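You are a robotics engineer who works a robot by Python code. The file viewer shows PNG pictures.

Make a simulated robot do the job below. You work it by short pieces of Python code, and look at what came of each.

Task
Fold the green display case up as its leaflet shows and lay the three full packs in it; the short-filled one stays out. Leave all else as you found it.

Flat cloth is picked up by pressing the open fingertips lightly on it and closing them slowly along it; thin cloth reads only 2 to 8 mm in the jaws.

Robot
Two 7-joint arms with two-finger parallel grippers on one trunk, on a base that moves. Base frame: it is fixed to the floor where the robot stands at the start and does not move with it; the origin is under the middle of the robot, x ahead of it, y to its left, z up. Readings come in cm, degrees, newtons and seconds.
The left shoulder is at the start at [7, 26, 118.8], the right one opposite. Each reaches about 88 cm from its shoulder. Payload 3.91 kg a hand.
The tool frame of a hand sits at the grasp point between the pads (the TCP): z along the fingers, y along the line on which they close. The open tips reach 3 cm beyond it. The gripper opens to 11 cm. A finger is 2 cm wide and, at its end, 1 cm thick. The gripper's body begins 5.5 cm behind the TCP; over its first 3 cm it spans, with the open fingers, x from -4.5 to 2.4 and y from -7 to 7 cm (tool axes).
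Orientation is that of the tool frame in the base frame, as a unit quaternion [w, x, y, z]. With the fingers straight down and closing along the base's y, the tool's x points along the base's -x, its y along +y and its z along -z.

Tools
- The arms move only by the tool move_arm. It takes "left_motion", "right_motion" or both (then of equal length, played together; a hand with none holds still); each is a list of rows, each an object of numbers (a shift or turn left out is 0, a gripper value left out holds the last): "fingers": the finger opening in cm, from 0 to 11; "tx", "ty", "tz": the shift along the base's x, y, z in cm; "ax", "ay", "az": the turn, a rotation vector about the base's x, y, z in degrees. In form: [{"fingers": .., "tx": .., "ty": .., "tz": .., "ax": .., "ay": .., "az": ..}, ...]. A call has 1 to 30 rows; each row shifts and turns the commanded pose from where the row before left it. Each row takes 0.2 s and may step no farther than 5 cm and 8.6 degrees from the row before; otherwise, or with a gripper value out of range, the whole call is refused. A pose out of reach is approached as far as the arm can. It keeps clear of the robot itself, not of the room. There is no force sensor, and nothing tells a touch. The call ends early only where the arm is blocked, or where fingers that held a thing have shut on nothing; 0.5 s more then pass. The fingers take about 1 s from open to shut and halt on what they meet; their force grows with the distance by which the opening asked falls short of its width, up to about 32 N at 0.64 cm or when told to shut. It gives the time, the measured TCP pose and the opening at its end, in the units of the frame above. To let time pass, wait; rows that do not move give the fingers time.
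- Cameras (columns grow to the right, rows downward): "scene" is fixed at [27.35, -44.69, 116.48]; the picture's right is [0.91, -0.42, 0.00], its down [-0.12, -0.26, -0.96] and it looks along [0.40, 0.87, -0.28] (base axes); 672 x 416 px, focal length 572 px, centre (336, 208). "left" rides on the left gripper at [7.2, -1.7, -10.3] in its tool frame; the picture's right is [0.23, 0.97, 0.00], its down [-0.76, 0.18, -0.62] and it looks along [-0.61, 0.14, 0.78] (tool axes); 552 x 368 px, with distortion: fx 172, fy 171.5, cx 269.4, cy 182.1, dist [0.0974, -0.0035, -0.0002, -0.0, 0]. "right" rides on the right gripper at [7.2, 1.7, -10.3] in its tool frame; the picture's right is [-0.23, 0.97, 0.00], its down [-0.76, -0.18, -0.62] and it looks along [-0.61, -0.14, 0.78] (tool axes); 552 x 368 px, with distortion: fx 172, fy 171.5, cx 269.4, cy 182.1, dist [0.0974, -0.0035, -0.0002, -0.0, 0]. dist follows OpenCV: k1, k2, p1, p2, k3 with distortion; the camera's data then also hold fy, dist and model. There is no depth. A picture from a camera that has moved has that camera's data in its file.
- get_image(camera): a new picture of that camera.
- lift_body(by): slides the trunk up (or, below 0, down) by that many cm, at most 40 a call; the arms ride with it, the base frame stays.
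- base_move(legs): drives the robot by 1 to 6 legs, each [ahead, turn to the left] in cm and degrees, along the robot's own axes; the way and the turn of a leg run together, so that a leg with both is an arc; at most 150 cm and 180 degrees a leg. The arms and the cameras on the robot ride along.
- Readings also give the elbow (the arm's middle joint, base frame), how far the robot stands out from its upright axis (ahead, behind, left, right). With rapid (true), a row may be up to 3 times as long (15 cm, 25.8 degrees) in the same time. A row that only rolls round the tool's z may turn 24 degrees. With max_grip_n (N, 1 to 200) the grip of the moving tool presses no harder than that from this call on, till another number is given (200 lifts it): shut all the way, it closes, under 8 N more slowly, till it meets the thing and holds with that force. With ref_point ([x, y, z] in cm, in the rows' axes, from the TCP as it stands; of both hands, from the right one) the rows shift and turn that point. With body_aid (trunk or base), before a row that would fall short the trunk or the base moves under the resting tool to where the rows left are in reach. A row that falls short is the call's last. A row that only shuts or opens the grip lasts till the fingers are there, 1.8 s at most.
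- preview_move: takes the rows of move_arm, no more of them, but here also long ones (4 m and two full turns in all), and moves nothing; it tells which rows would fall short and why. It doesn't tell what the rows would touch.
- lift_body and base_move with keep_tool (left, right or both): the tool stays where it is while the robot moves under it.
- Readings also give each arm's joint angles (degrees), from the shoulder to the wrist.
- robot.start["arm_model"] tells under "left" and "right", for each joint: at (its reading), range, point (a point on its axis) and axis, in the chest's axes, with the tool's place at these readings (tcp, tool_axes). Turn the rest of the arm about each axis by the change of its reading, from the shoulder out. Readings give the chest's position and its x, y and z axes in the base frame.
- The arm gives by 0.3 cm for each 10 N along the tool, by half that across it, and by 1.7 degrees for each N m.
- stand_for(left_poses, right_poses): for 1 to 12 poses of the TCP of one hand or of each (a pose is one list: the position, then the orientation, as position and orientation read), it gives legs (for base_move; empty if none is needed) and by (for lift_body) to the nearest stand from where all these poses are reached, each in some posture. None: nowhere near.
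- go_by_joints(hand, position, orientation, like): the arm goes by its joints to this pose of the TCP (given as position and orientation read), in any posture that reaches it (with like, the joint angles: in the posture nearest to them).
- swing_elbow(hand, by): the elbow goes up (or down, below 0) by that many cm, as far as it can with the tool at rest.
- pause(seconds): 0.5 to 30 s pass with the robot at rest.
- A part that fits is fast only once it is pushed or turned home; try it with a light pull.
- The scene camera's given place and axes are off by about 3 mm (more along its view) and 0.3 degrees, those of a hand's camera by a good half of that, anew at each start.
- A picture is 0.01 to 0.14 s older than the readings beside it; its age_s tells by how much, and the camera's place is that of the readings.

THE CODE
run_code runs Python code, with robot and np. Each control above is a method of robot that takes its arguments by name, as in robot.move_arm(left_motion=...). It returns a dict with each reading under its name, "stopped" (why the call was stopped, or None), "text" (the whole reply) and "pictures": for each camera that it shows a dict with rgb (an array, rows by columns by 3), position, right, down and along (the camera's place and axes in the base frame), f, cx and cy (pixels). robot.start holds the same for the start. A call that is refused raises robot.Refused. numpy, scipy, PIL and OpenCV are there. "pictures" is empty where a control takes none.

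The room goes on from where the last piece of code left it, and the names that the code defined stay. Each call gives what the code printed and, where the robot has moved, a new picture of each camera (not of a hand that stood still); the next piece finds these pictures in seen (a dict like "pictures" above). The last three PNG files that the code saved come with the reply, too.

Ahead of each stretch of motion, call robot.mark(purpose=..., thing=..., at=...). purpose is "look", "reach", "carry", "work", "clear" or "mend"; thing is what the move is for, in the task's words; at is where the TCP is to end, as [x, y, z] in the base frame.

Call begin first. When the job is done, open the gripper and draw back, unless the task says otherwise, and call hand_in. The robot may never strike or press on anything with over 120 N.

Request:
begin()

```text
The code runs in /workdir/runs/start0.
t: 0.0
left_position: [38.87, 53.21, 104.06]
left_orientation: [0.0, 0.001, 1.0, 0.001]
left_finger_gap: 11.02
left_joint angles: [-16.5, 125.5, 3.5, 113.9, -61.0, 24.4, 126.7]
left_elbow: [16.1, 56.43, 139.1]
right_position: [31.51, 3.39, 109.08]
right_orientation: [0.001, 0.0, 1.0, 0.0]
right_finger_gap: 11.0
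right_joint angles: [121.8, -4.8, -84.6, 119.5, -75.0, 28.3, -140.3]
right_elbow: [38.41, -19.89, 138.85]
trunk travel left (down, up): [-69.8, 24.2]
robot x, y, heading: [-0.09, -0.18, 0.1]
stands out: [47.0, 28.4, 64.9, 32.3]
chest position: [-0.06, -0.1, 118.79]
chest axes: [[1.0, 0.0, -0.0001], [0.0, 1.0, -0.0003], [0.0001, 0.0003, 1.0]]
at 0 s; pictures: scene, right, left
```

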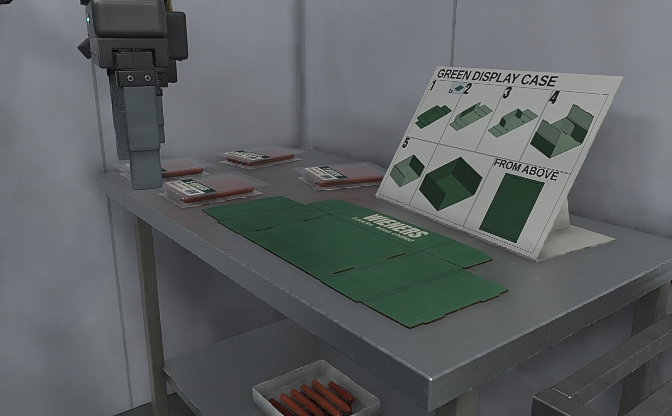

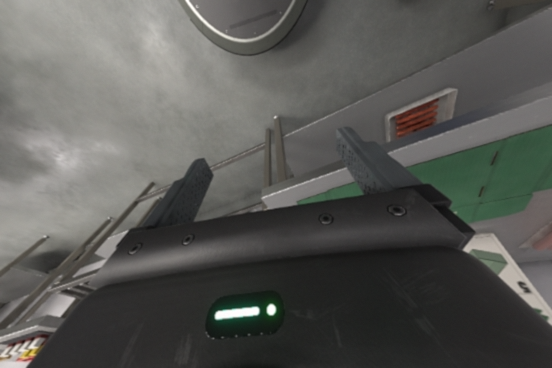

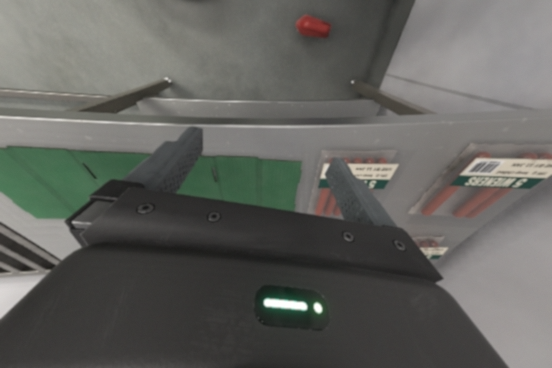

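```python
from PIL import Image
import cv2, json
print(robot.start.keys())
for k,v in robot.start.items():
    if k not in('pictures','text'): print(k,v)
P=robot.start['pictures']
for c in P:
    print(c,{k:v for k,v in P[c].items() if k!='rgb'})
s=P['scene']['rgb']
def crop(im,x0,y0,x1,y1,sc,name):
    Image.fromarray(im[y0:y1,x0:x1]).resize((int((x1-x0)*sc),int((y1-y0)*sc)),Image.LANCZOS).save(name)
crop(s,370,55,630,270,5,'leaf.png')
crop(s,190,180,520,340,4,'blank.png')
crop(s,100,130,400,220,5,'packs.png')
```

```text
dict_keys(['stopped', 'text', 't', 'left_position', 'left_orientation', 'left_finger_gap', 'left_joint angles', 'left_elbow', 'right_position', 'right_orientation', 'right_finger_gap', 'right_joint angles', 'right_elbow', 'trunk travel left (down, up)', 'robot x, y, heading', 'stands out', 'chest position', 'chest axes', 'pictures', 'arm_model'])
stopped None
t 0.0
left_position [38.87, 53.21, 104.06]
left_orientation [0.0, 0.001, 1.0, 0.001]
left_finger_gap 11.02
left_joint angles [-16.5, 125.5, 3.5, 113.9, -61.0, 24.4, 126.7]
left_elbow [16.1, 56.43, 139.1]
right_position [31.51, 3.39, 109.08]
right_orientation [0.001, 0.0, 1.0, 0.0]
right_finger_gap 11.0
right_joint angles [121.8, -4.8, -84.6, 119.5, -75.0, 28.3, -140.3]
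right_elbow [38.41, -19.89, 138.85]
trunk travel left (down, up) [-69.8, 24.2]
robot x, y, heading [-0.09, -0.18, 0.1]
stands out [47.0, 28.4, 64.9, 32.3]
chest position [-0.06, -0.1, 118.79]
chest axes [[1.0, 0.0, -0.0001], [0.0, 1.0, -0.0003], [0.0001, 0.0003, 1.0]]
arm_model {'left': {'at': [-16.53, 125.5, 3.47, 113.88, -60.97, 24.41, 126.72], 'range': [[-66.0, 170.0], [-23.0, 147.0], [-147.0, 147.0], [2.0, 144.0], [-84.0, 84.0], [-115.0, 115.0], [-172.0, 172.0]], 'point': [[6.98, 18.75, 0.01], [6.98, 25.98, 0.01], [8.86, 35.22, 6.34], [16.24, 56.68, 20.35], [36.98, 50.55, 11.38], [38.9, 53.12, 4.32], [38.9, 53.12, -1.18]], 'axis': [[0.0, -1.0, -0.0003], [0.9587, 0.0001, -0.2843], [-0.1651, -0.814, -0.5569], [-0.1731, 0.5798, -0.7962], [-0.5441, -0.7301, -0.4134], [-0.8018, 0.5976, -0.0001], [-0.0001, 0.0, 1.0]], 'slides': [False, False, False, False, False, False, False], 'tcp': [38.9, 53.12, -14.68], 'tool_axes': [[-1.0, -0.0004, -0.0001], [-0.0004, 1.0, 0.0], [0.0001, 0.0, -1.0]]}, 'right': {'at': [121.82, -4.82, -84.62, 119.52, -75.0, 28.33, -140.29], 'range': [[-66.0, 170.0], [-23.0, 147.0], [-147.0, 147.0], [2.0, 144.0], [-84.0, 84.0], [-115.0, 115.0], [-172.0, 172.0]], 'point': [[6.98, -18.81, 0.0], [6.98, -26.05, 0.0], [16.59, -25.09, 5.97], [38.65, -19.8, 20.0], [28.63, 1.02, 16.19], [31.47, 3.37, 9.37], [31.47, 3.38, 3.87]], 'axis': [[0.0, -1.0, -0.0003], [0.5274, 0.0002, -0.8496], [0.8466, 0.0839, 0.5256], [-0.5184, -0.0937, 0.85], [0.6773, 0.5618, 0.475], [-0.6384, 0.7697, 0.0], [0.0004, 0.0004, -1.0]], 'slides': [False, False, False, False, False, False, False], 'tcp': [31.47, 3.38, -9.63], 'tool_axes': [[-1.0, 0.0006, -0.0004], [0.0006, 1.0, 0.0004], [0.0004, 0.0004, -1.0]]}}
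scene {'position': array([ 27.35, -44.69, 116.48]), 'right': array([ 0.9082, -0.4185,  0.    ]), 'down': array([-0.1179, -0.2558, -0.9595]), 'along': array([ 0.4016,  0.8714, -0.2817]), 'f': 571.5, 'cx': 336.0, 'cy': 208.0, 'age_s': 0.106}
right {'position': array([ 24.25,   5.19, 119.5 ]), 'right': array([ 2.289e-01,  9.734e-01, -1.000e-04]), 'down': array([ 0.76  , -0.1787,  0.6248]), 'along': array([ 0.6082, -0.1431, -0.7808]), 'f': 172.0, 'cx': 269.4, 'cy': 182.1, 'fy': 171.5, 'dist': array([ 0.0974, -0.0035, -0.0002, -0.    ,  0.    ]), 'model': 'radial', 'age_s': 0.054}
left {'position': array([ 31.61,  51.42, 114.39]), 'right': array([-0.2268,  0.974 , -0.    ]), 'down': array([0.7622, 0.1776, 0.6224]), 'along': array([ 0.6062,  0.1411, -0.7827]), 'f': 172.0, 'cx': 269.4, 'cy': 182.1, 'fy': 171.5, 'dist': array([ 0.0974, -0.0035, -0.0002, -0.    ,  0.    ]), 'model': 'radial', 'age_s': 0.029}
at 0 s; pictures: leaf.png, blank.png, packs.png
```

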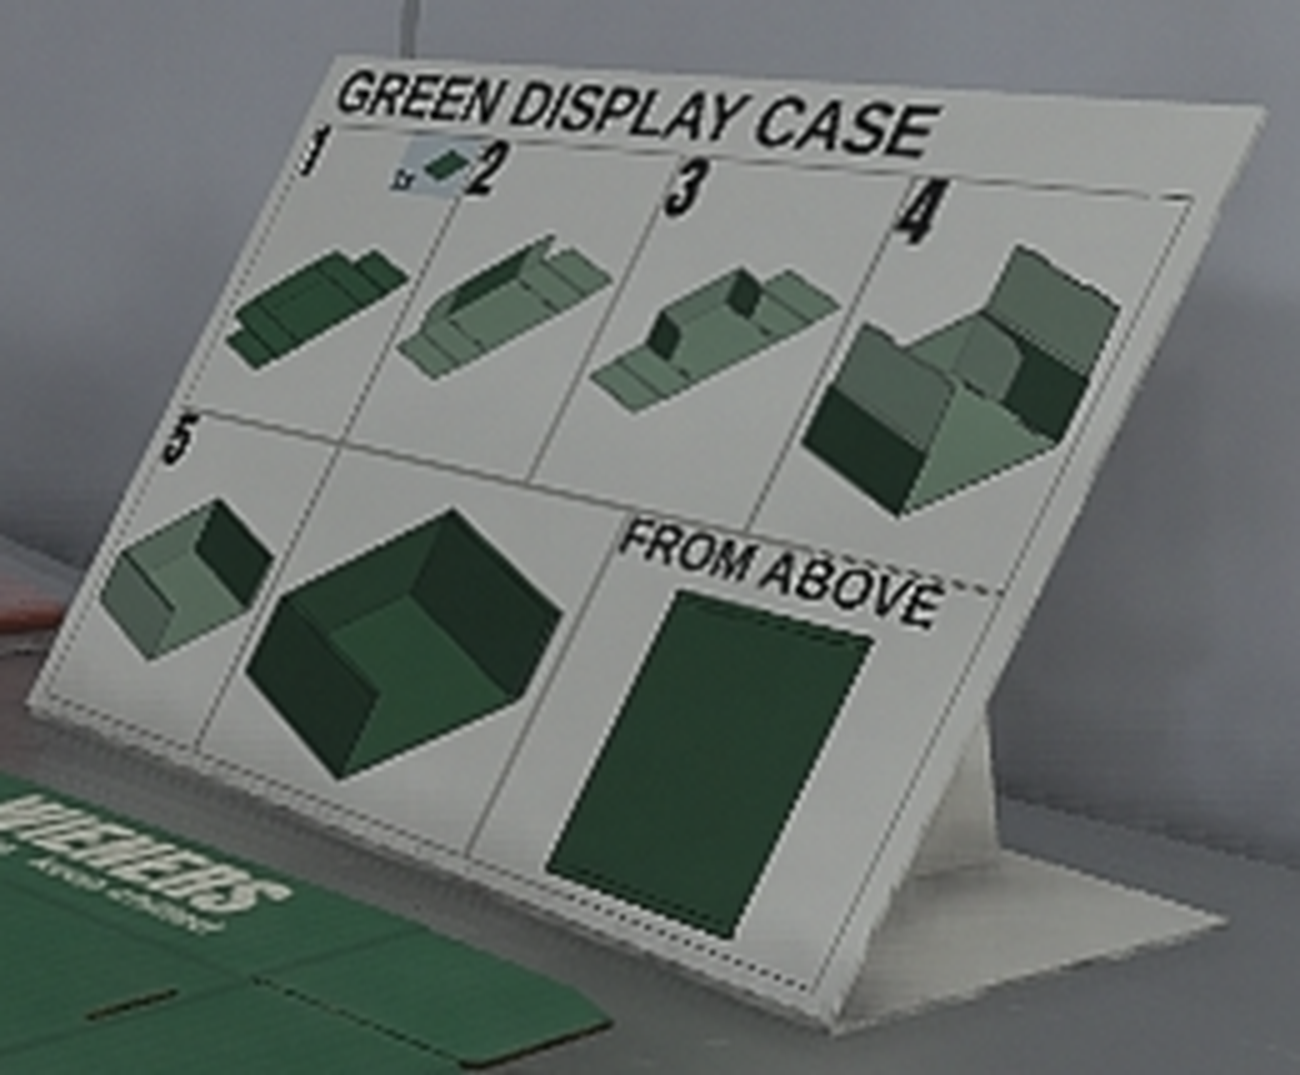

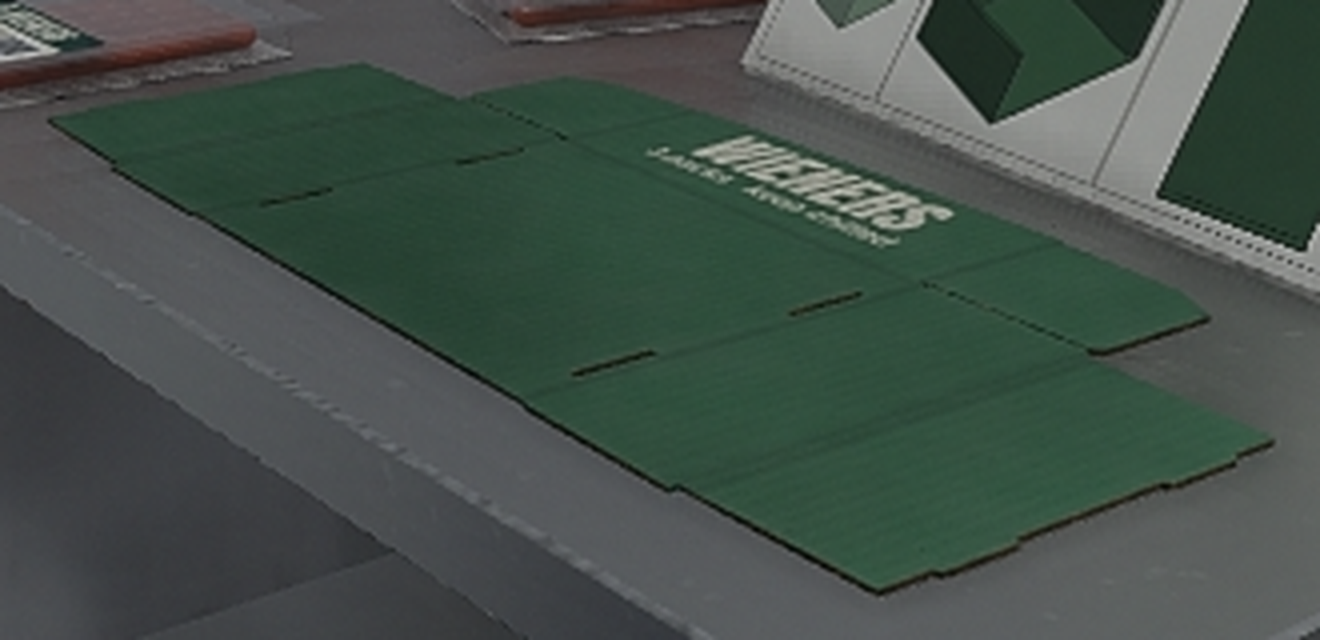

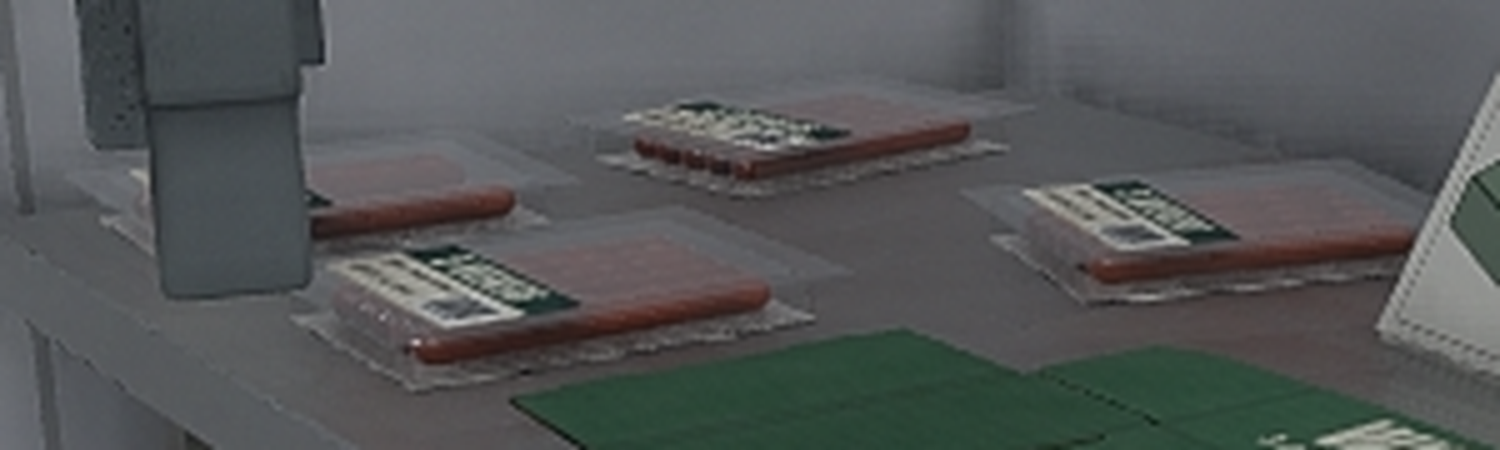

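```python
def avg(cam,n=8):
    ims=[]
    for i in range(n):
        r=robot.get_image(camera=cam); p=r['pictures'][cam]; ims.append(p['rgb'].astype(float))
    p=dict(p); p['rgb']=np.clip(np.mean(ims,0),0,255).astype(np.uint8); return p
S0=avg('scene'); L0=avg('left'); R0=avg('right')
s=S0['rgb']
src=np.float32([[370+333/5,55+57/5],[370+1268/5,55+105/5],[370+835/5,55+1030/5],[370+27/5,55+712/5]])
dst=np.float32([[0,0],[1500,0],[1500,1060],[0,1060]])
H=cv2.getPerspectiveTransform(src,dst)
w=cv2.warpPerspective(s,H,(1500,1060),flags=cv2.INTER_CUBIC)
Image.fromarray(np.clip(w*1.5,0,255).astype(np.uint8)).save('leaf.png')
crop(L0['rgb'],0,80,552,300,3,'l.png')
crop(R0['rgb'],250,60,552,300,4,'r.png')
print(robot.get_image(camera='scene')['text'])
```

```text
taken
at 0 s; pictures: leaf.png, l.png, r.png
```

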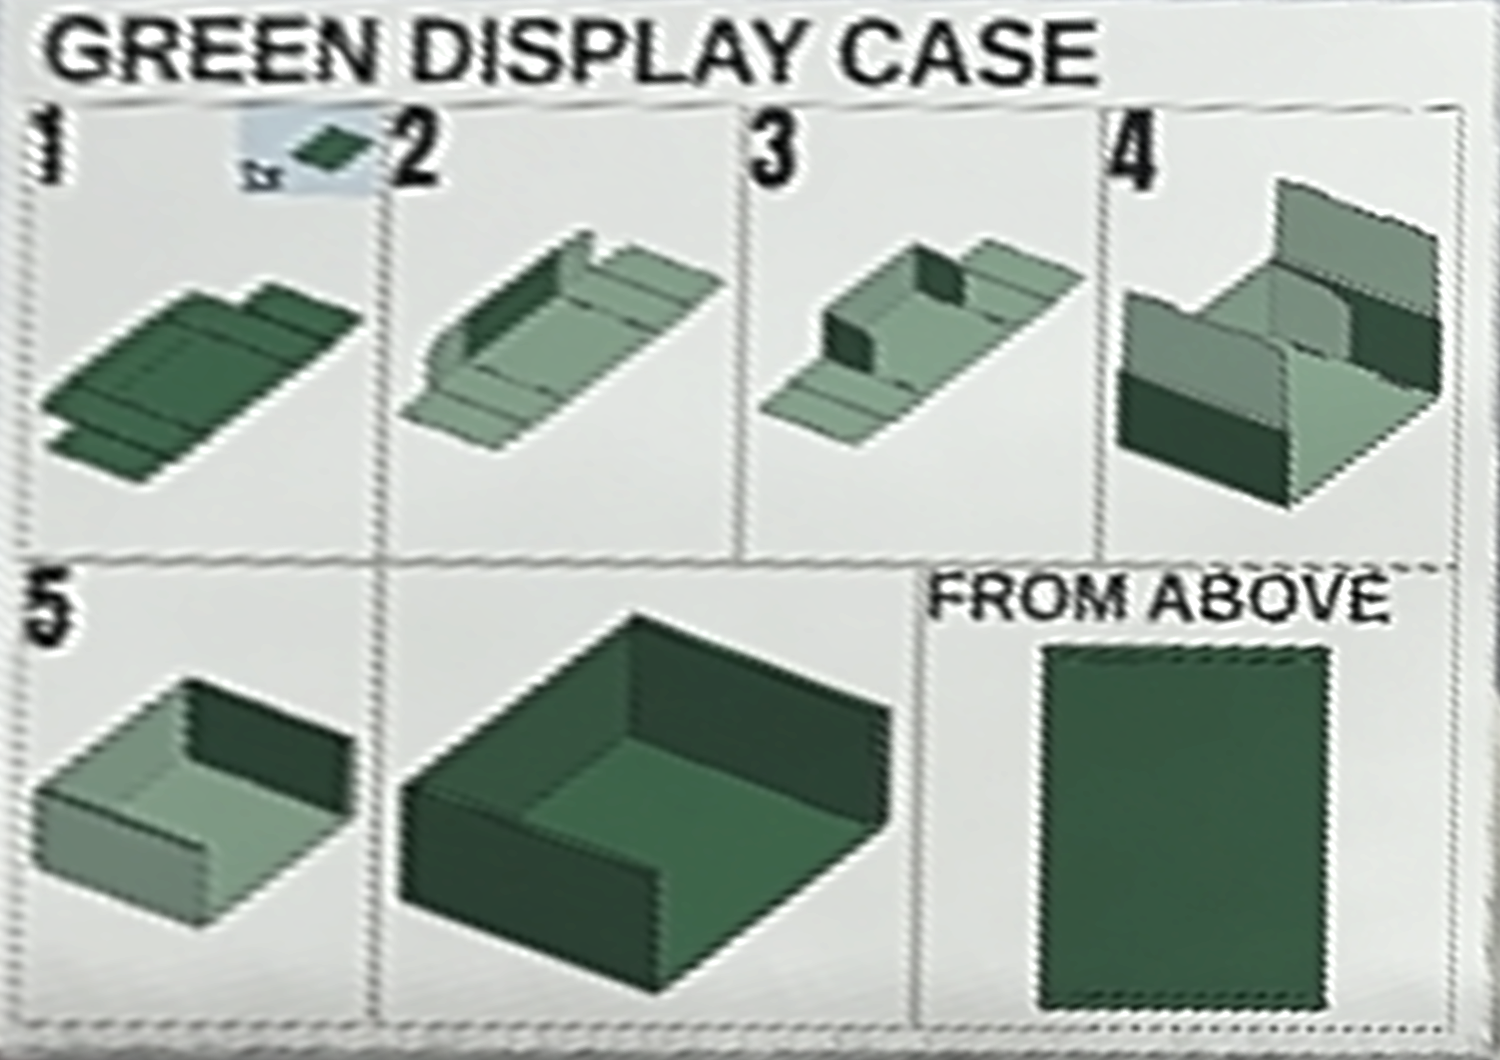

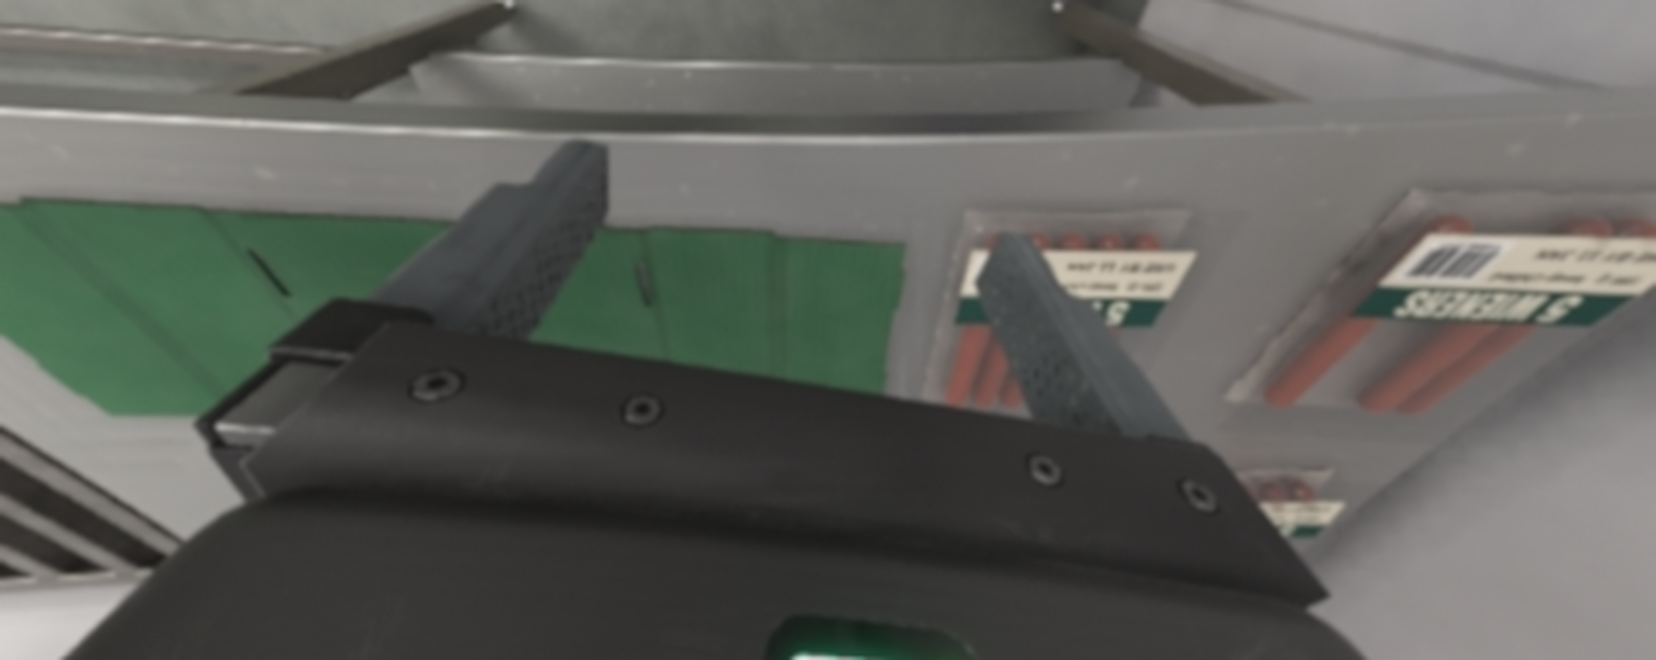

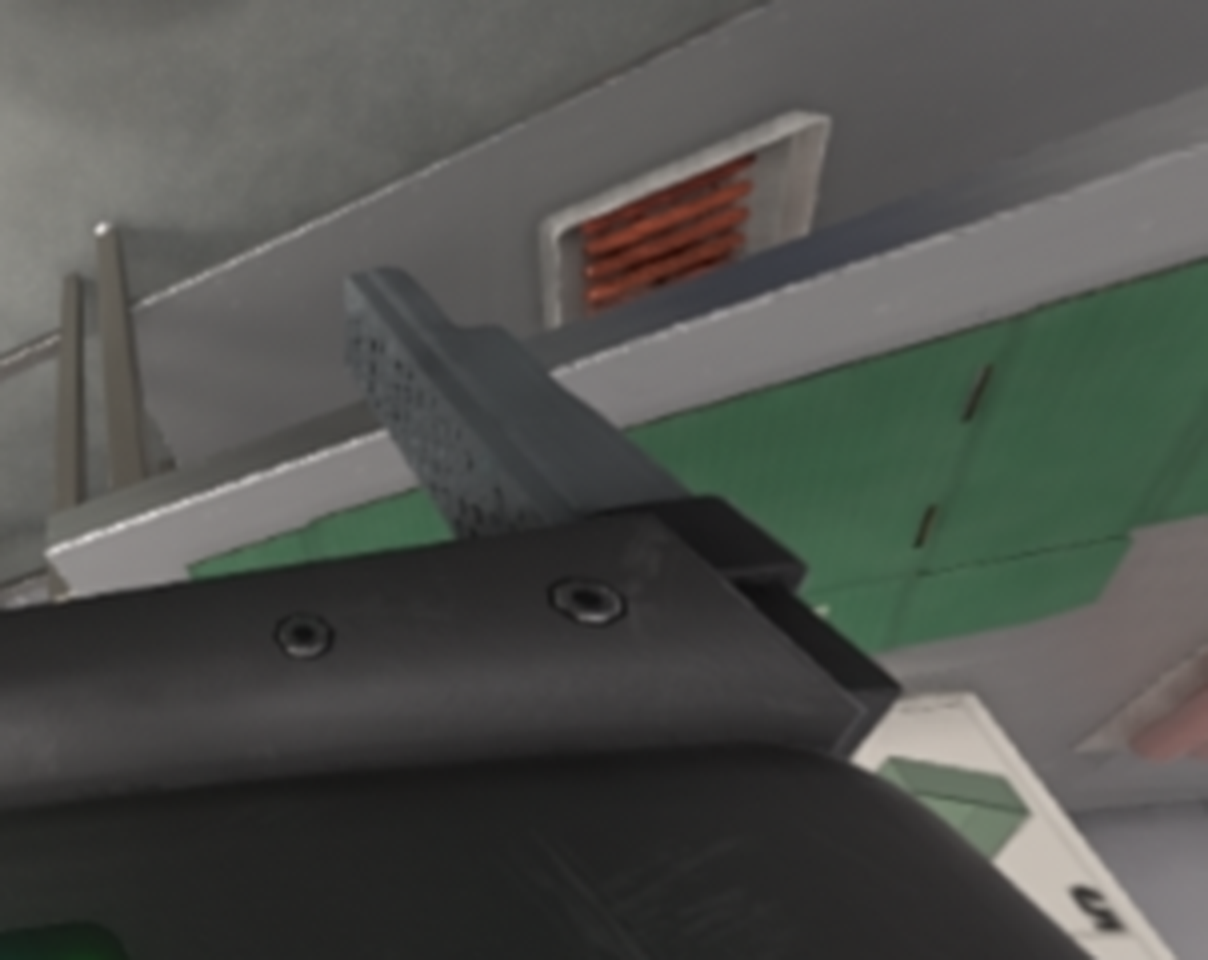

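```python
def ray(p,u,v):
    if 'dist' in p:
        K=np.array([[p['f'],0,p['cx']],[0,p['fy'],p['cy']],[0,0,1]])
        xy=cv2.undistortPointsIter(np.array([[[u,v]]],float),K,np.array(p['dist']),None,None,(cv2.TERM_CRITERIA_COUNT|cv2.TERM_CRITERIA_EPS,200,1e-9))[0,0]
    else: xy=((u-p['cx'])/p['f'],(v-p['cy'])/p['f'])
    d=p['right']*xy[0]+p['down']*xy[1]+p['along']; return np.array(p['position'],float),d/np.linalg.norm(d)
def proj(p,X):
    X=np.asarray(X,float)-p['position']; z=X@p['along']; x=X@p['right']/z; y=X@p['down']/z
    if 'dist' in p:
        k1,k2,p1,p2,k3=p['dist']; r2=x*x+y*y; f=1+k1*r2+k2*r2*r2
        xd=x*f+2*p1*x*y+p2*(r2+2*x*x); yd=y*f+p1*(r2+2*y*y)+2*p2*x*y
        bad=(r2>9)|(z<=0)
        return np.stack([np.where(bad,-999,p['f']*xd+p['cx']),np.where(bad,-999,p['fy']*yd+p['cy'])],-1)
    return np.stack([p['f']*x+p['cx'],p['f']*y+p['cy']],-1)
def tri(*obs):
    A=np.zeros((3,3));b=np.zeros(3);rs=[]
    for p,u,v in obs:
        o,d=ray(p,u,v);M=np.eye(3)-np.outer(d,d);A+=M;b+=M@o;rs.append((M,o))
    X=np.linalg.solve(A,b);return X.round(2),[round(float(np.linalg.norm(M@(X-o))),2) for M,o in rs]
def onz(p,u,v,z):
    o,d=ray(p,u,v);return (o+d*(z-o[2])/d[2]).round(2)
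# coordinates as continuous (pixel edge) 
sb=lambda x,y:(S0,190+x/4,180+y/4)
lb=lambda x,y:(L0,x/3,80+y/3)
rb=lambda x,y:(R0,250+x/4,60+y/4)
print('far-left front corner',tri(sb(49,119),lb(905,243)))
print('slot L front a',tri(sb(262,204),lb(640,265),rb(988,367)))
print('slot L front b',tri(sb(330,190),lb(649,305),rb(966,421)))
print('slot L back a',tri(sb(458,163),rb(932,507)))
print('slot L back b',tri(sb(522,150),rb(918,547)))
print('slot R front a',tri(sb(574,374),lb(251,251)))
print('slot R front b',tri(sb(655,353),lb(288,295)))
print('right front corner',tri(sb(878,591),rb(188,567)))
print('right rear corner',tri(sb(1273,439),lb(108,413)))
def topview(p,z,x0,x1,y0,y1,sc,name=None,gain=1.0,grid=5):
    # image up = +x, left = +y
    xs=x1-(np.arange(int((x1-x0)*sc))+.5)/sc; ys=y1-(np.arange(int((y1-y0)*sc))+.5)/sc
    X,Y=np.meshgrid(xs,ys,indexing='ij'); uv=proj(p,np.stack([X,Y,np.full_like(X,z)],-1)).astype(np.float32)-0.5
    im=cv2.remap(p['rgb'],uv[...,0],uv[...,1],cv2.INTER_CUBIC)
    im=np.clip(im*gain,0,255).astype(np.uint8)
    if grid:
        for x in range(int(np.ceil(x0/grid)*grid),int(x1)+1,grid):
            cv2.putText(im,str(x),(0,int((x1-x)*sc)),0,0.45,(255,255,0),1)
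            for y in range(int(np.ceil(y0/grid)*grid),int(y1)+1,grid):
                cv2.circle(im,(int((y1-y)*sc),int((x1-x)*sc)),1,(255,255,0),-1)
        for y in range(int(np.ceil(y0/grid)*grid),int(y1)+1,grid):
            cv2.putText(im,str(y),(int((y1-y)*sc)-8,12),0,0.45,(255,255,0),1)
    if name: Image.fromarray(im).save(name)
    return im
```

```text
far-left front corner (array([47.89, 61.71, 85.11]), [0.21, 0.21])
slot L front a (array([53.47, 44.87, 85.33]), [0.06, 0.2, 0.18])
slot L front b (array([56.84, 45.56, 85.31]), [0.06, 0.19, 0.25])
slot L back a (array([63.35, 46.8 , 85.37]), [0.13, 0.13])
slot L back b (array([66.81, 47.55, 85.34]), [0.14, 0.14])
slot R front a (array([57.81, 22.4 , 85.27]), [0.1, 0.1])
slot R front b (array([61.26, 23.05, 85.19]), [0.14, 0.14])
right front corner (array([59.41,  4.81, 85.27]), [0.1, 0.1])
right rear corner (array([76.23,  8.01, 85.21]), [0.14, 0.14])
at 0 s; pictures: none, as the robot has not moved
```

```python
topview(S0,85.3,35,105,-15,115,12,'top.png',1.5)
topview(S0,85.3,42,88,0,70,22,'top2.png',2.0)
topview(L0,85.3,35,105,-15,115,12,'top3.png',1.3)
```

```text
at 0 s; pictures: top.png, top2.png, top3.png
```

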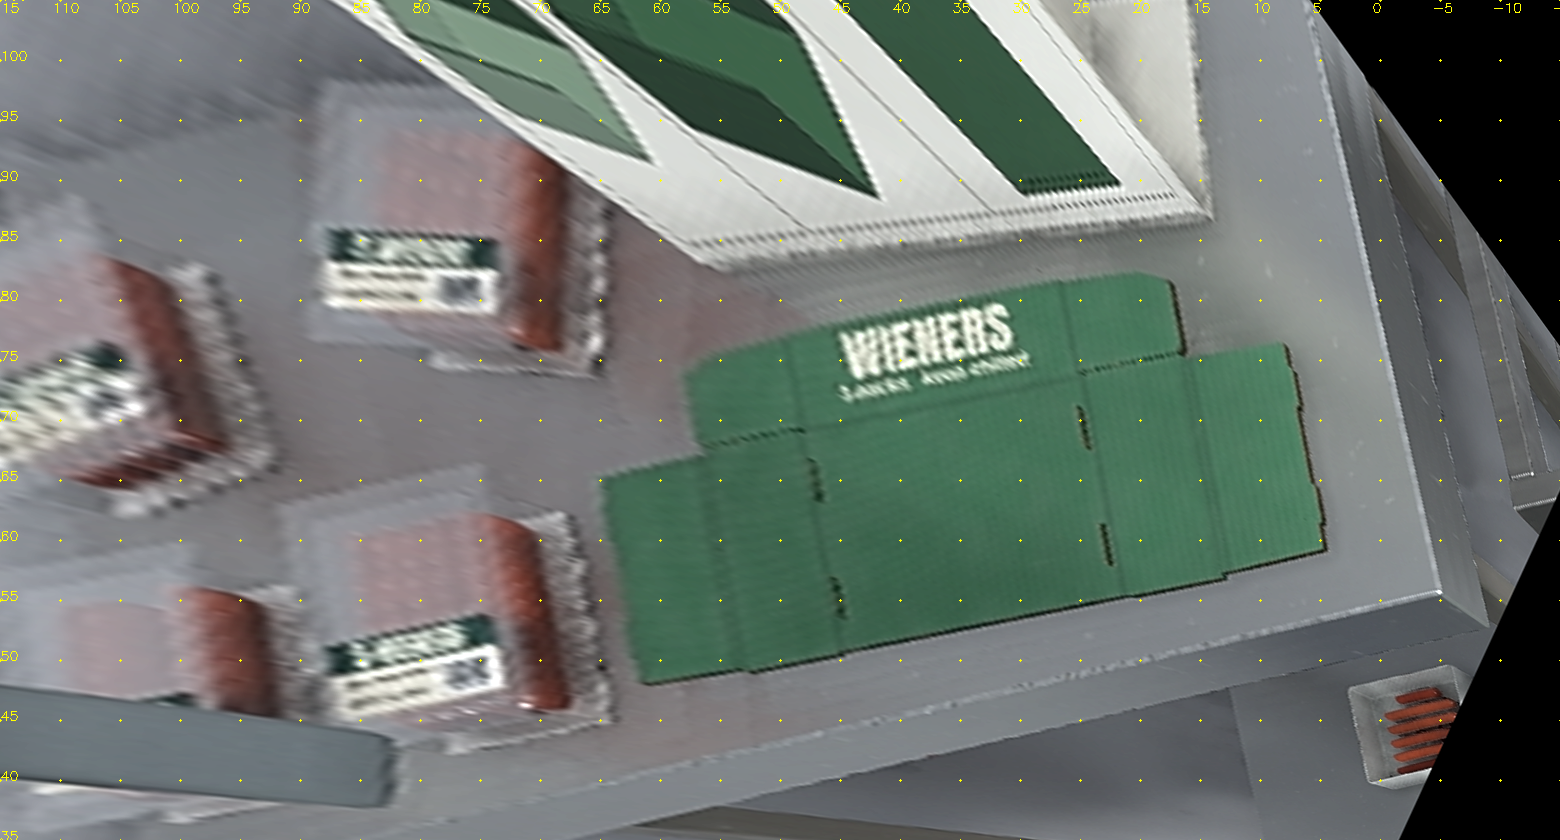

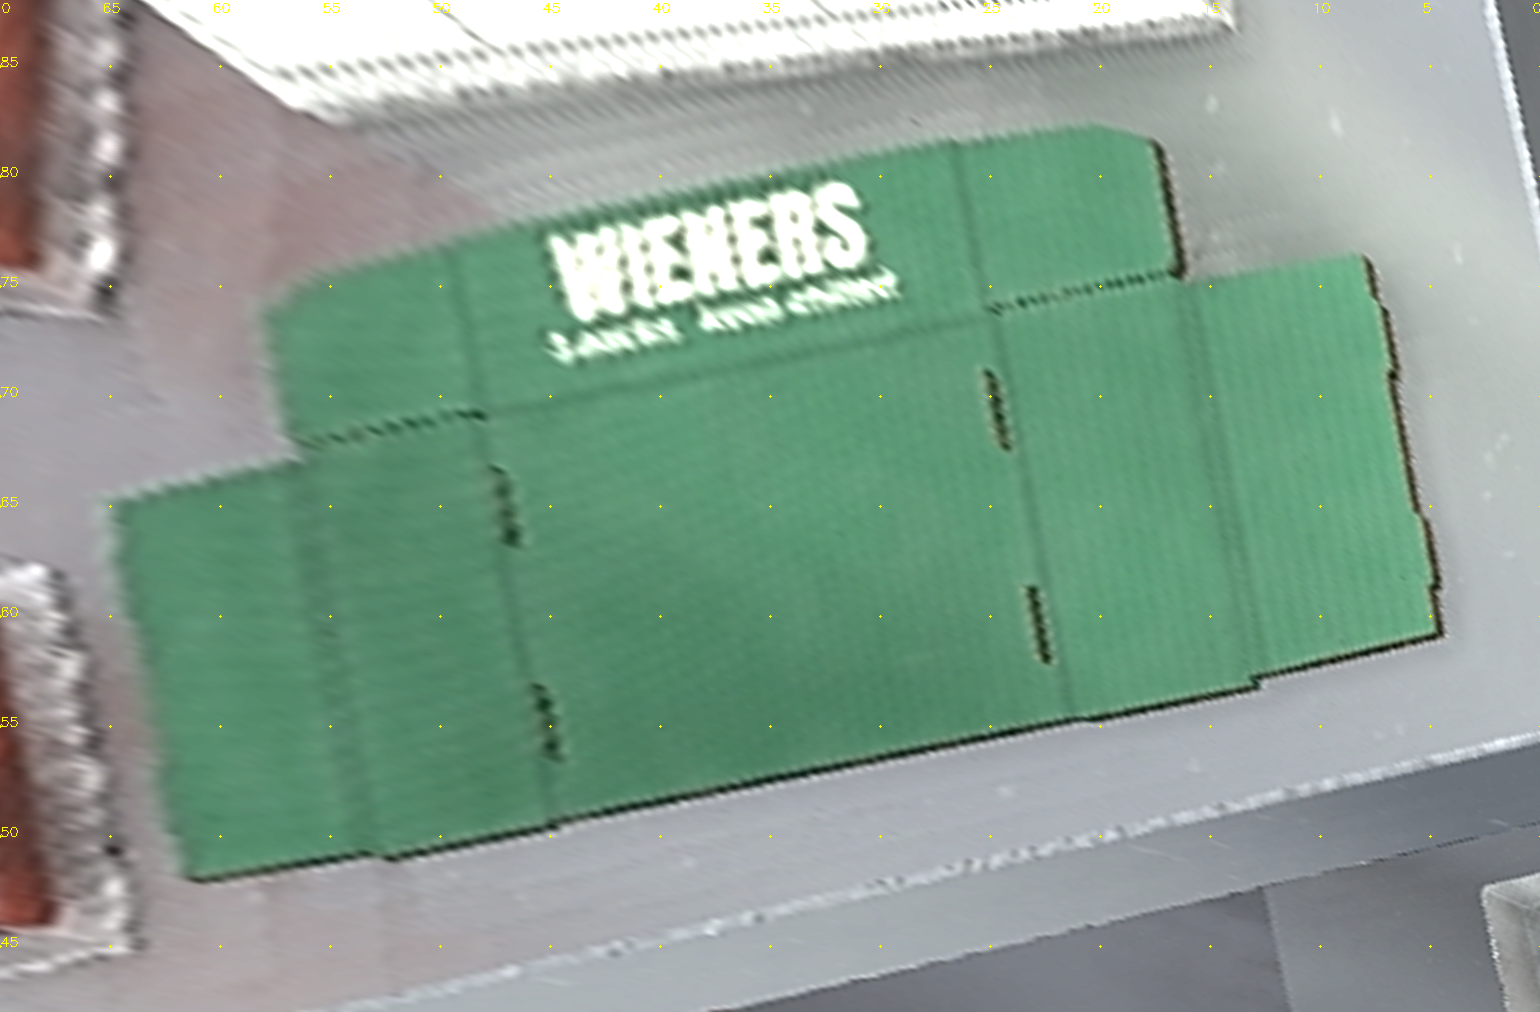

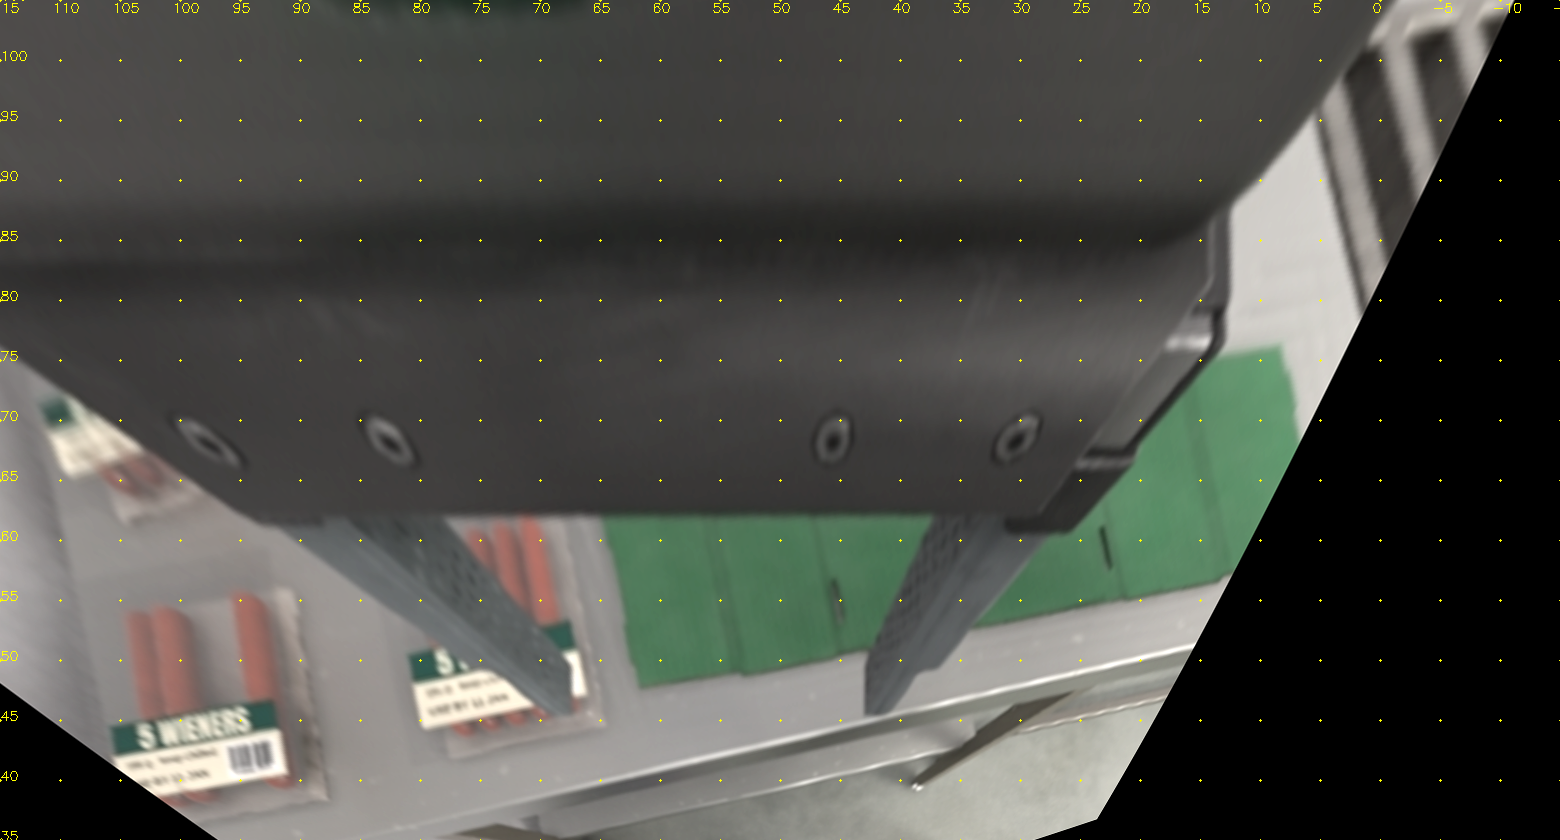

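```python
def frame(o,deg):
    a=np.radians(deg); return np.array([o[0],o[1],0.]),np.array([[np.cos(a),-np.sin(a),0],[np.sin(a),np.cos(a),0],[0,0,1]])
def planeview(p,O,A,B,a0,a1,b0,b1,sc,name=None,gain=1.,grid=2):
    # up=+A, left=+B
    As=a1-(np.arange(int((a1-a0)*sc))+.5)/sc; Bs=b1-(np.arange(int((b1-b0)*sc))+.5)/sc
    a,b=np.meshgrid(As,Bs,indexing='ij'); X=np.asarray(O)+a[...,None]*np.asarray(A)+b[...,None]*np.asarray(B)
    uv=proj(p,X).astype(np.float32)-0.5
    im=np.clip(cv2.remap(p['rgb'],uv[...,0],uv[...,1],cv2.INTER_CUBIC)*float(gain),0,255).astype(np.uint8)
    if grid:
        ga=np.arange(np.ceil(a0/grid)*grid,a1+.01,grid); gb=np.arange(np.ceil(b0/grid)*grid,b1+.01,grid)
        for x in ga:
            cv2.putText(im,'%g'%x,(0,int((a1-x)*sc)+4),0,0.45,(255,255,0),1)
            for y in gb: cv2.circle(im,(int((b1-y)*sc),int((a1-x)*sc)),1,(255,255,0),-1)
        for y in gb: cv2.putText(im,'%g'%y,(int((b1-y)*sc)-8,12),0,0.45,(255,255,0),1)
    if name: Image.fromarray(im).save(name)
    return im
O,Rb=frame((52.95,33.2),11.45)
planeview(S0,O+[0,0,85.3],Rb[:,0],Rb[:,1],-8,36,-32,32,25,'top2.png',2)
planeview(R0,O+[0,0,85.3],Rb[:,0],Rb[:,1],-8,36,-32,32,25,'top3.png',1.4)
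crop(np.clip(S0['rgb']*1.8,0,255).astype(np.uint8),60,0,220,200,5,'grip.png')
```

```text
at 0 s; pictures: top2.png, top3.png, grip.png
```

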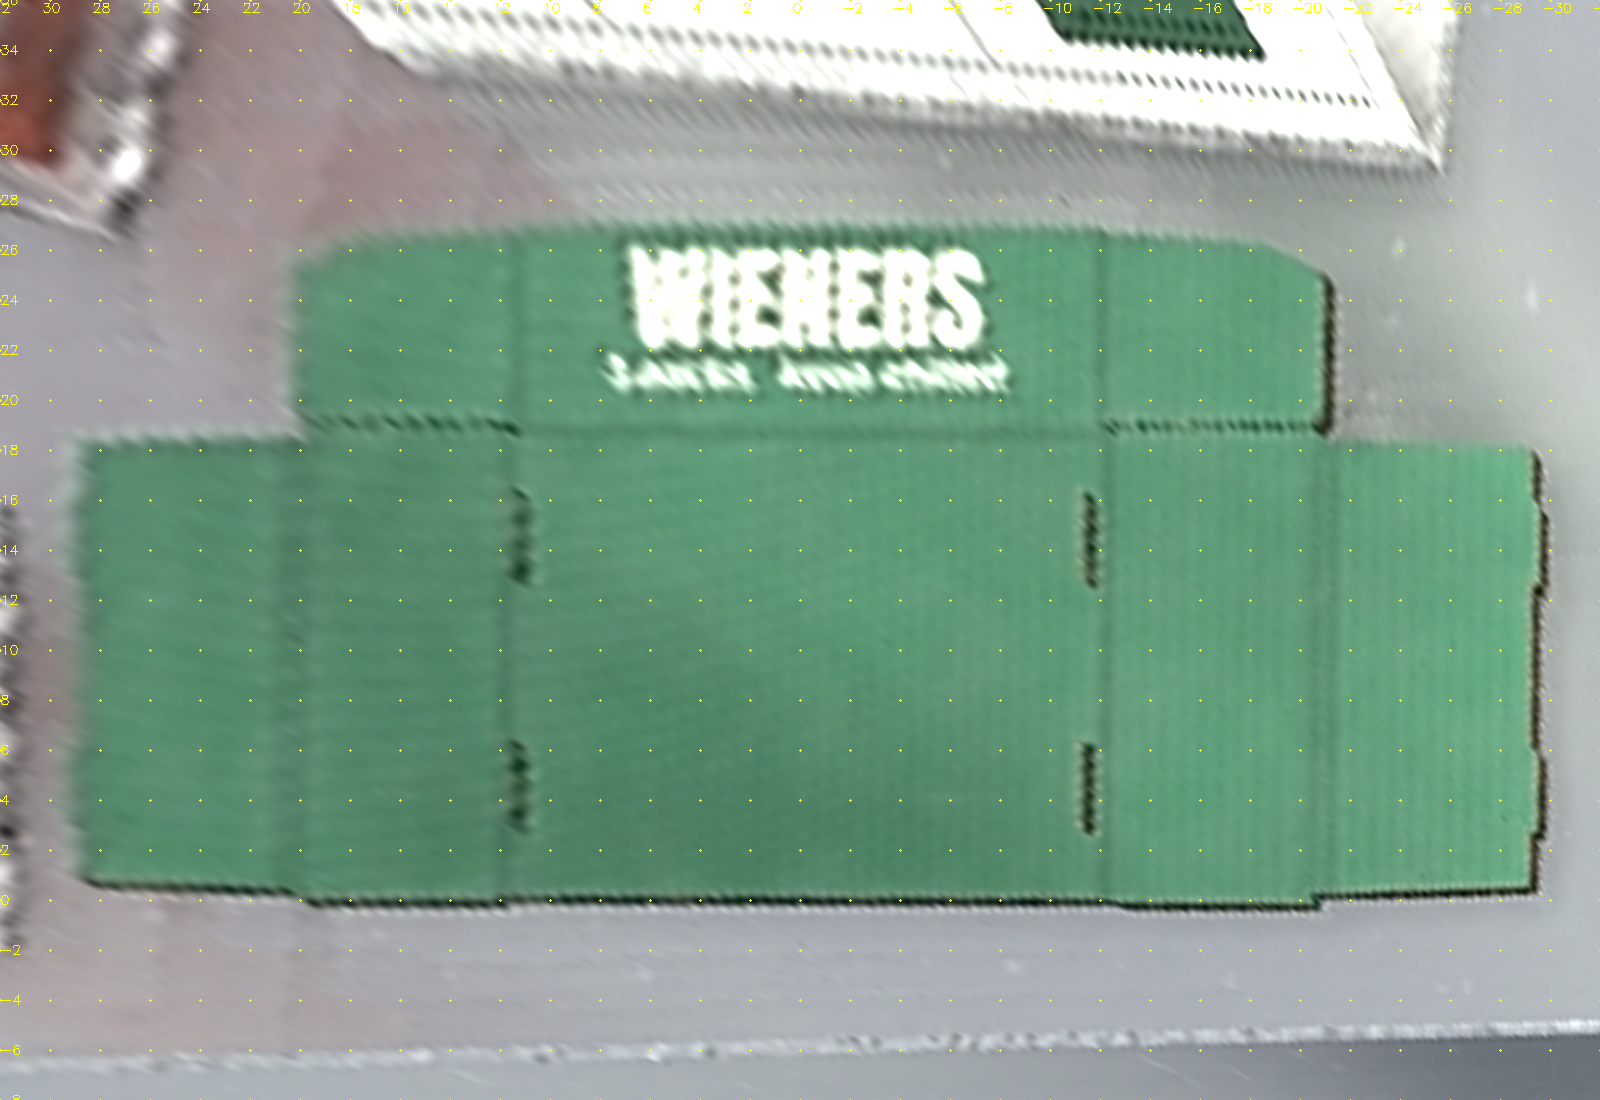

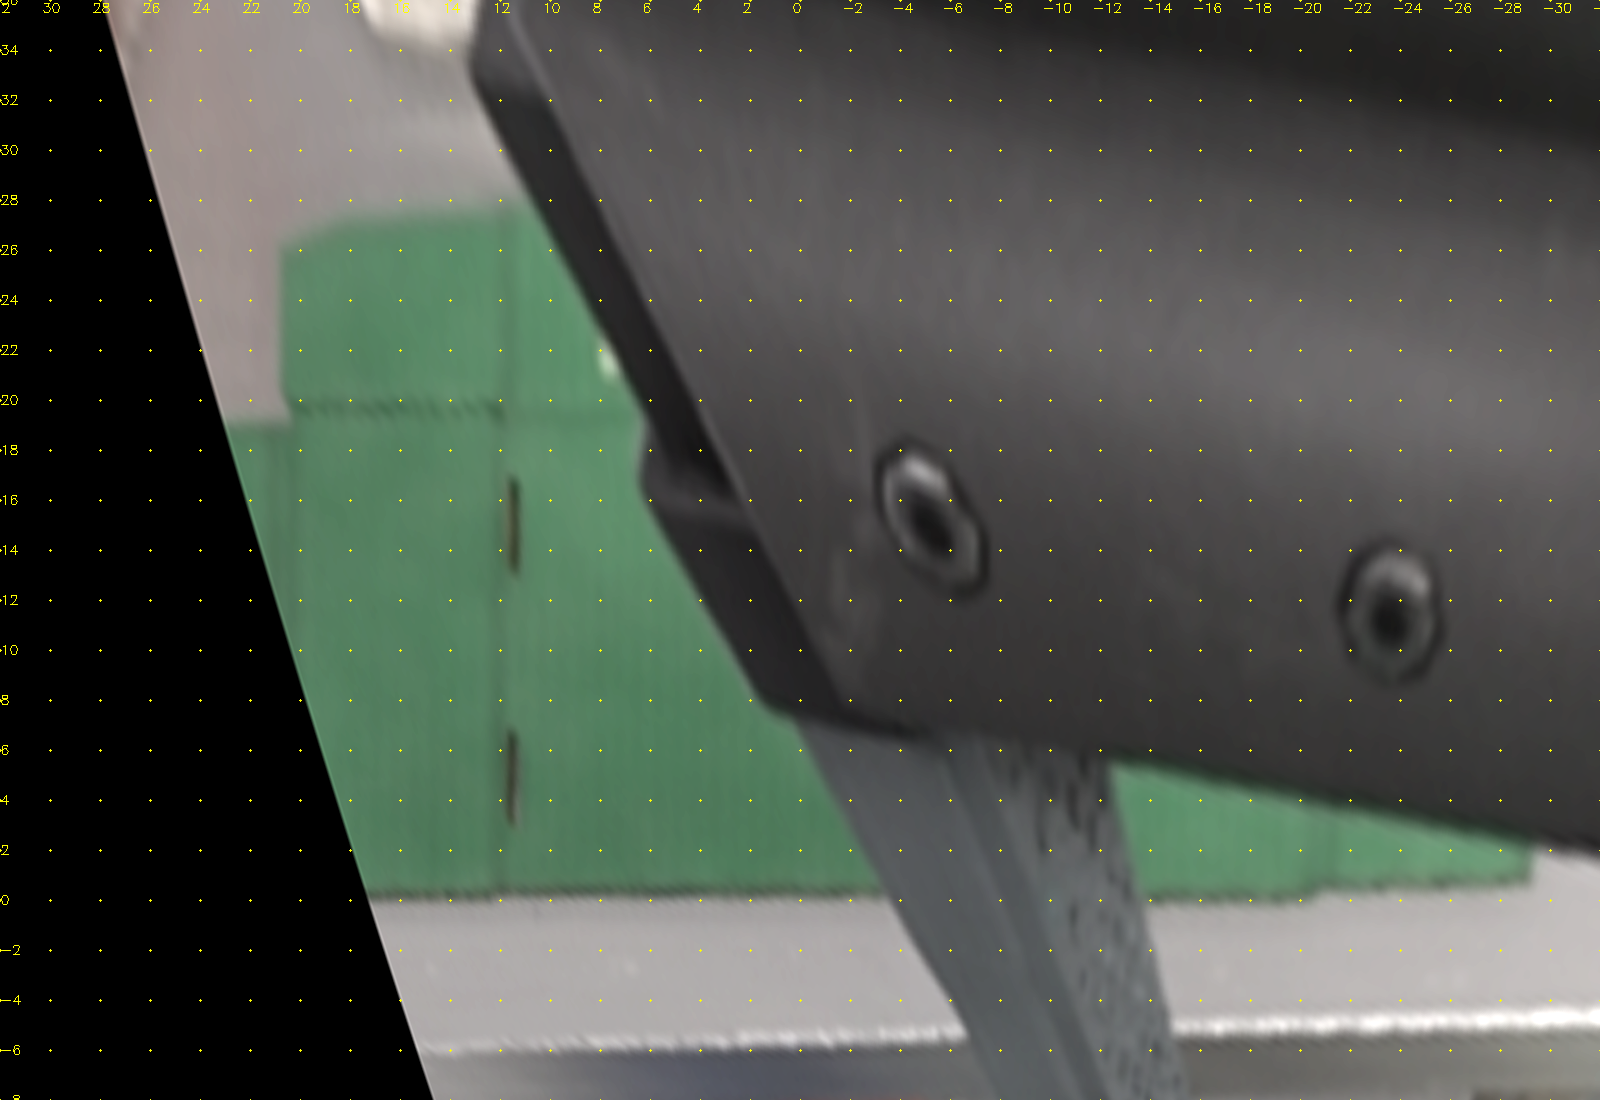

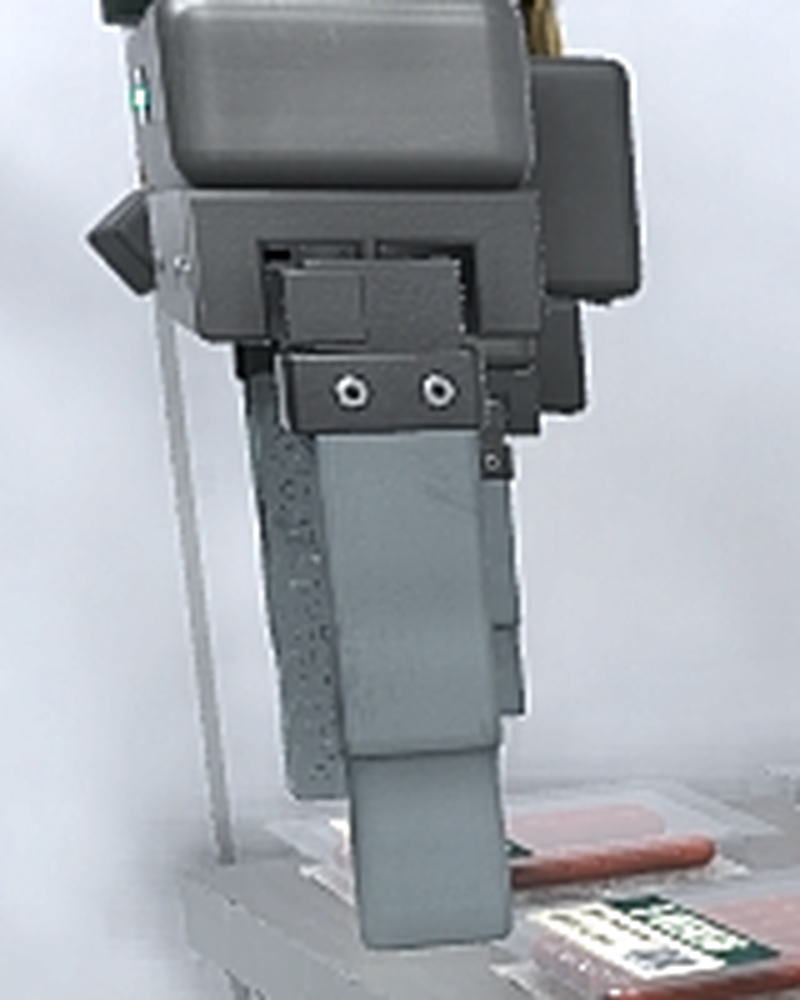

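```python
a=topview(L0,0,-60,110,-80,130,4,None,1.3,20); b=topview(R0,0,-60,110,-80,130,4,None,1.3,20)
Image.fromarray(np.hstack([a,b])).save('floor.png')
g=np.clip((S0['rgb'].astype(float)-30)*2.6,0,255).astype(np.uint8)
crop(g,150,140,310,215,10,'p1.png')
crop(np.clip((L0['rgb'].astype(float)-40)*1.6,0,255).astype(np.uint8),300,120,552,280,6,'p2.png')
```

```text
at 0 s; pictures: floor.png, p1.png, p2.png
```

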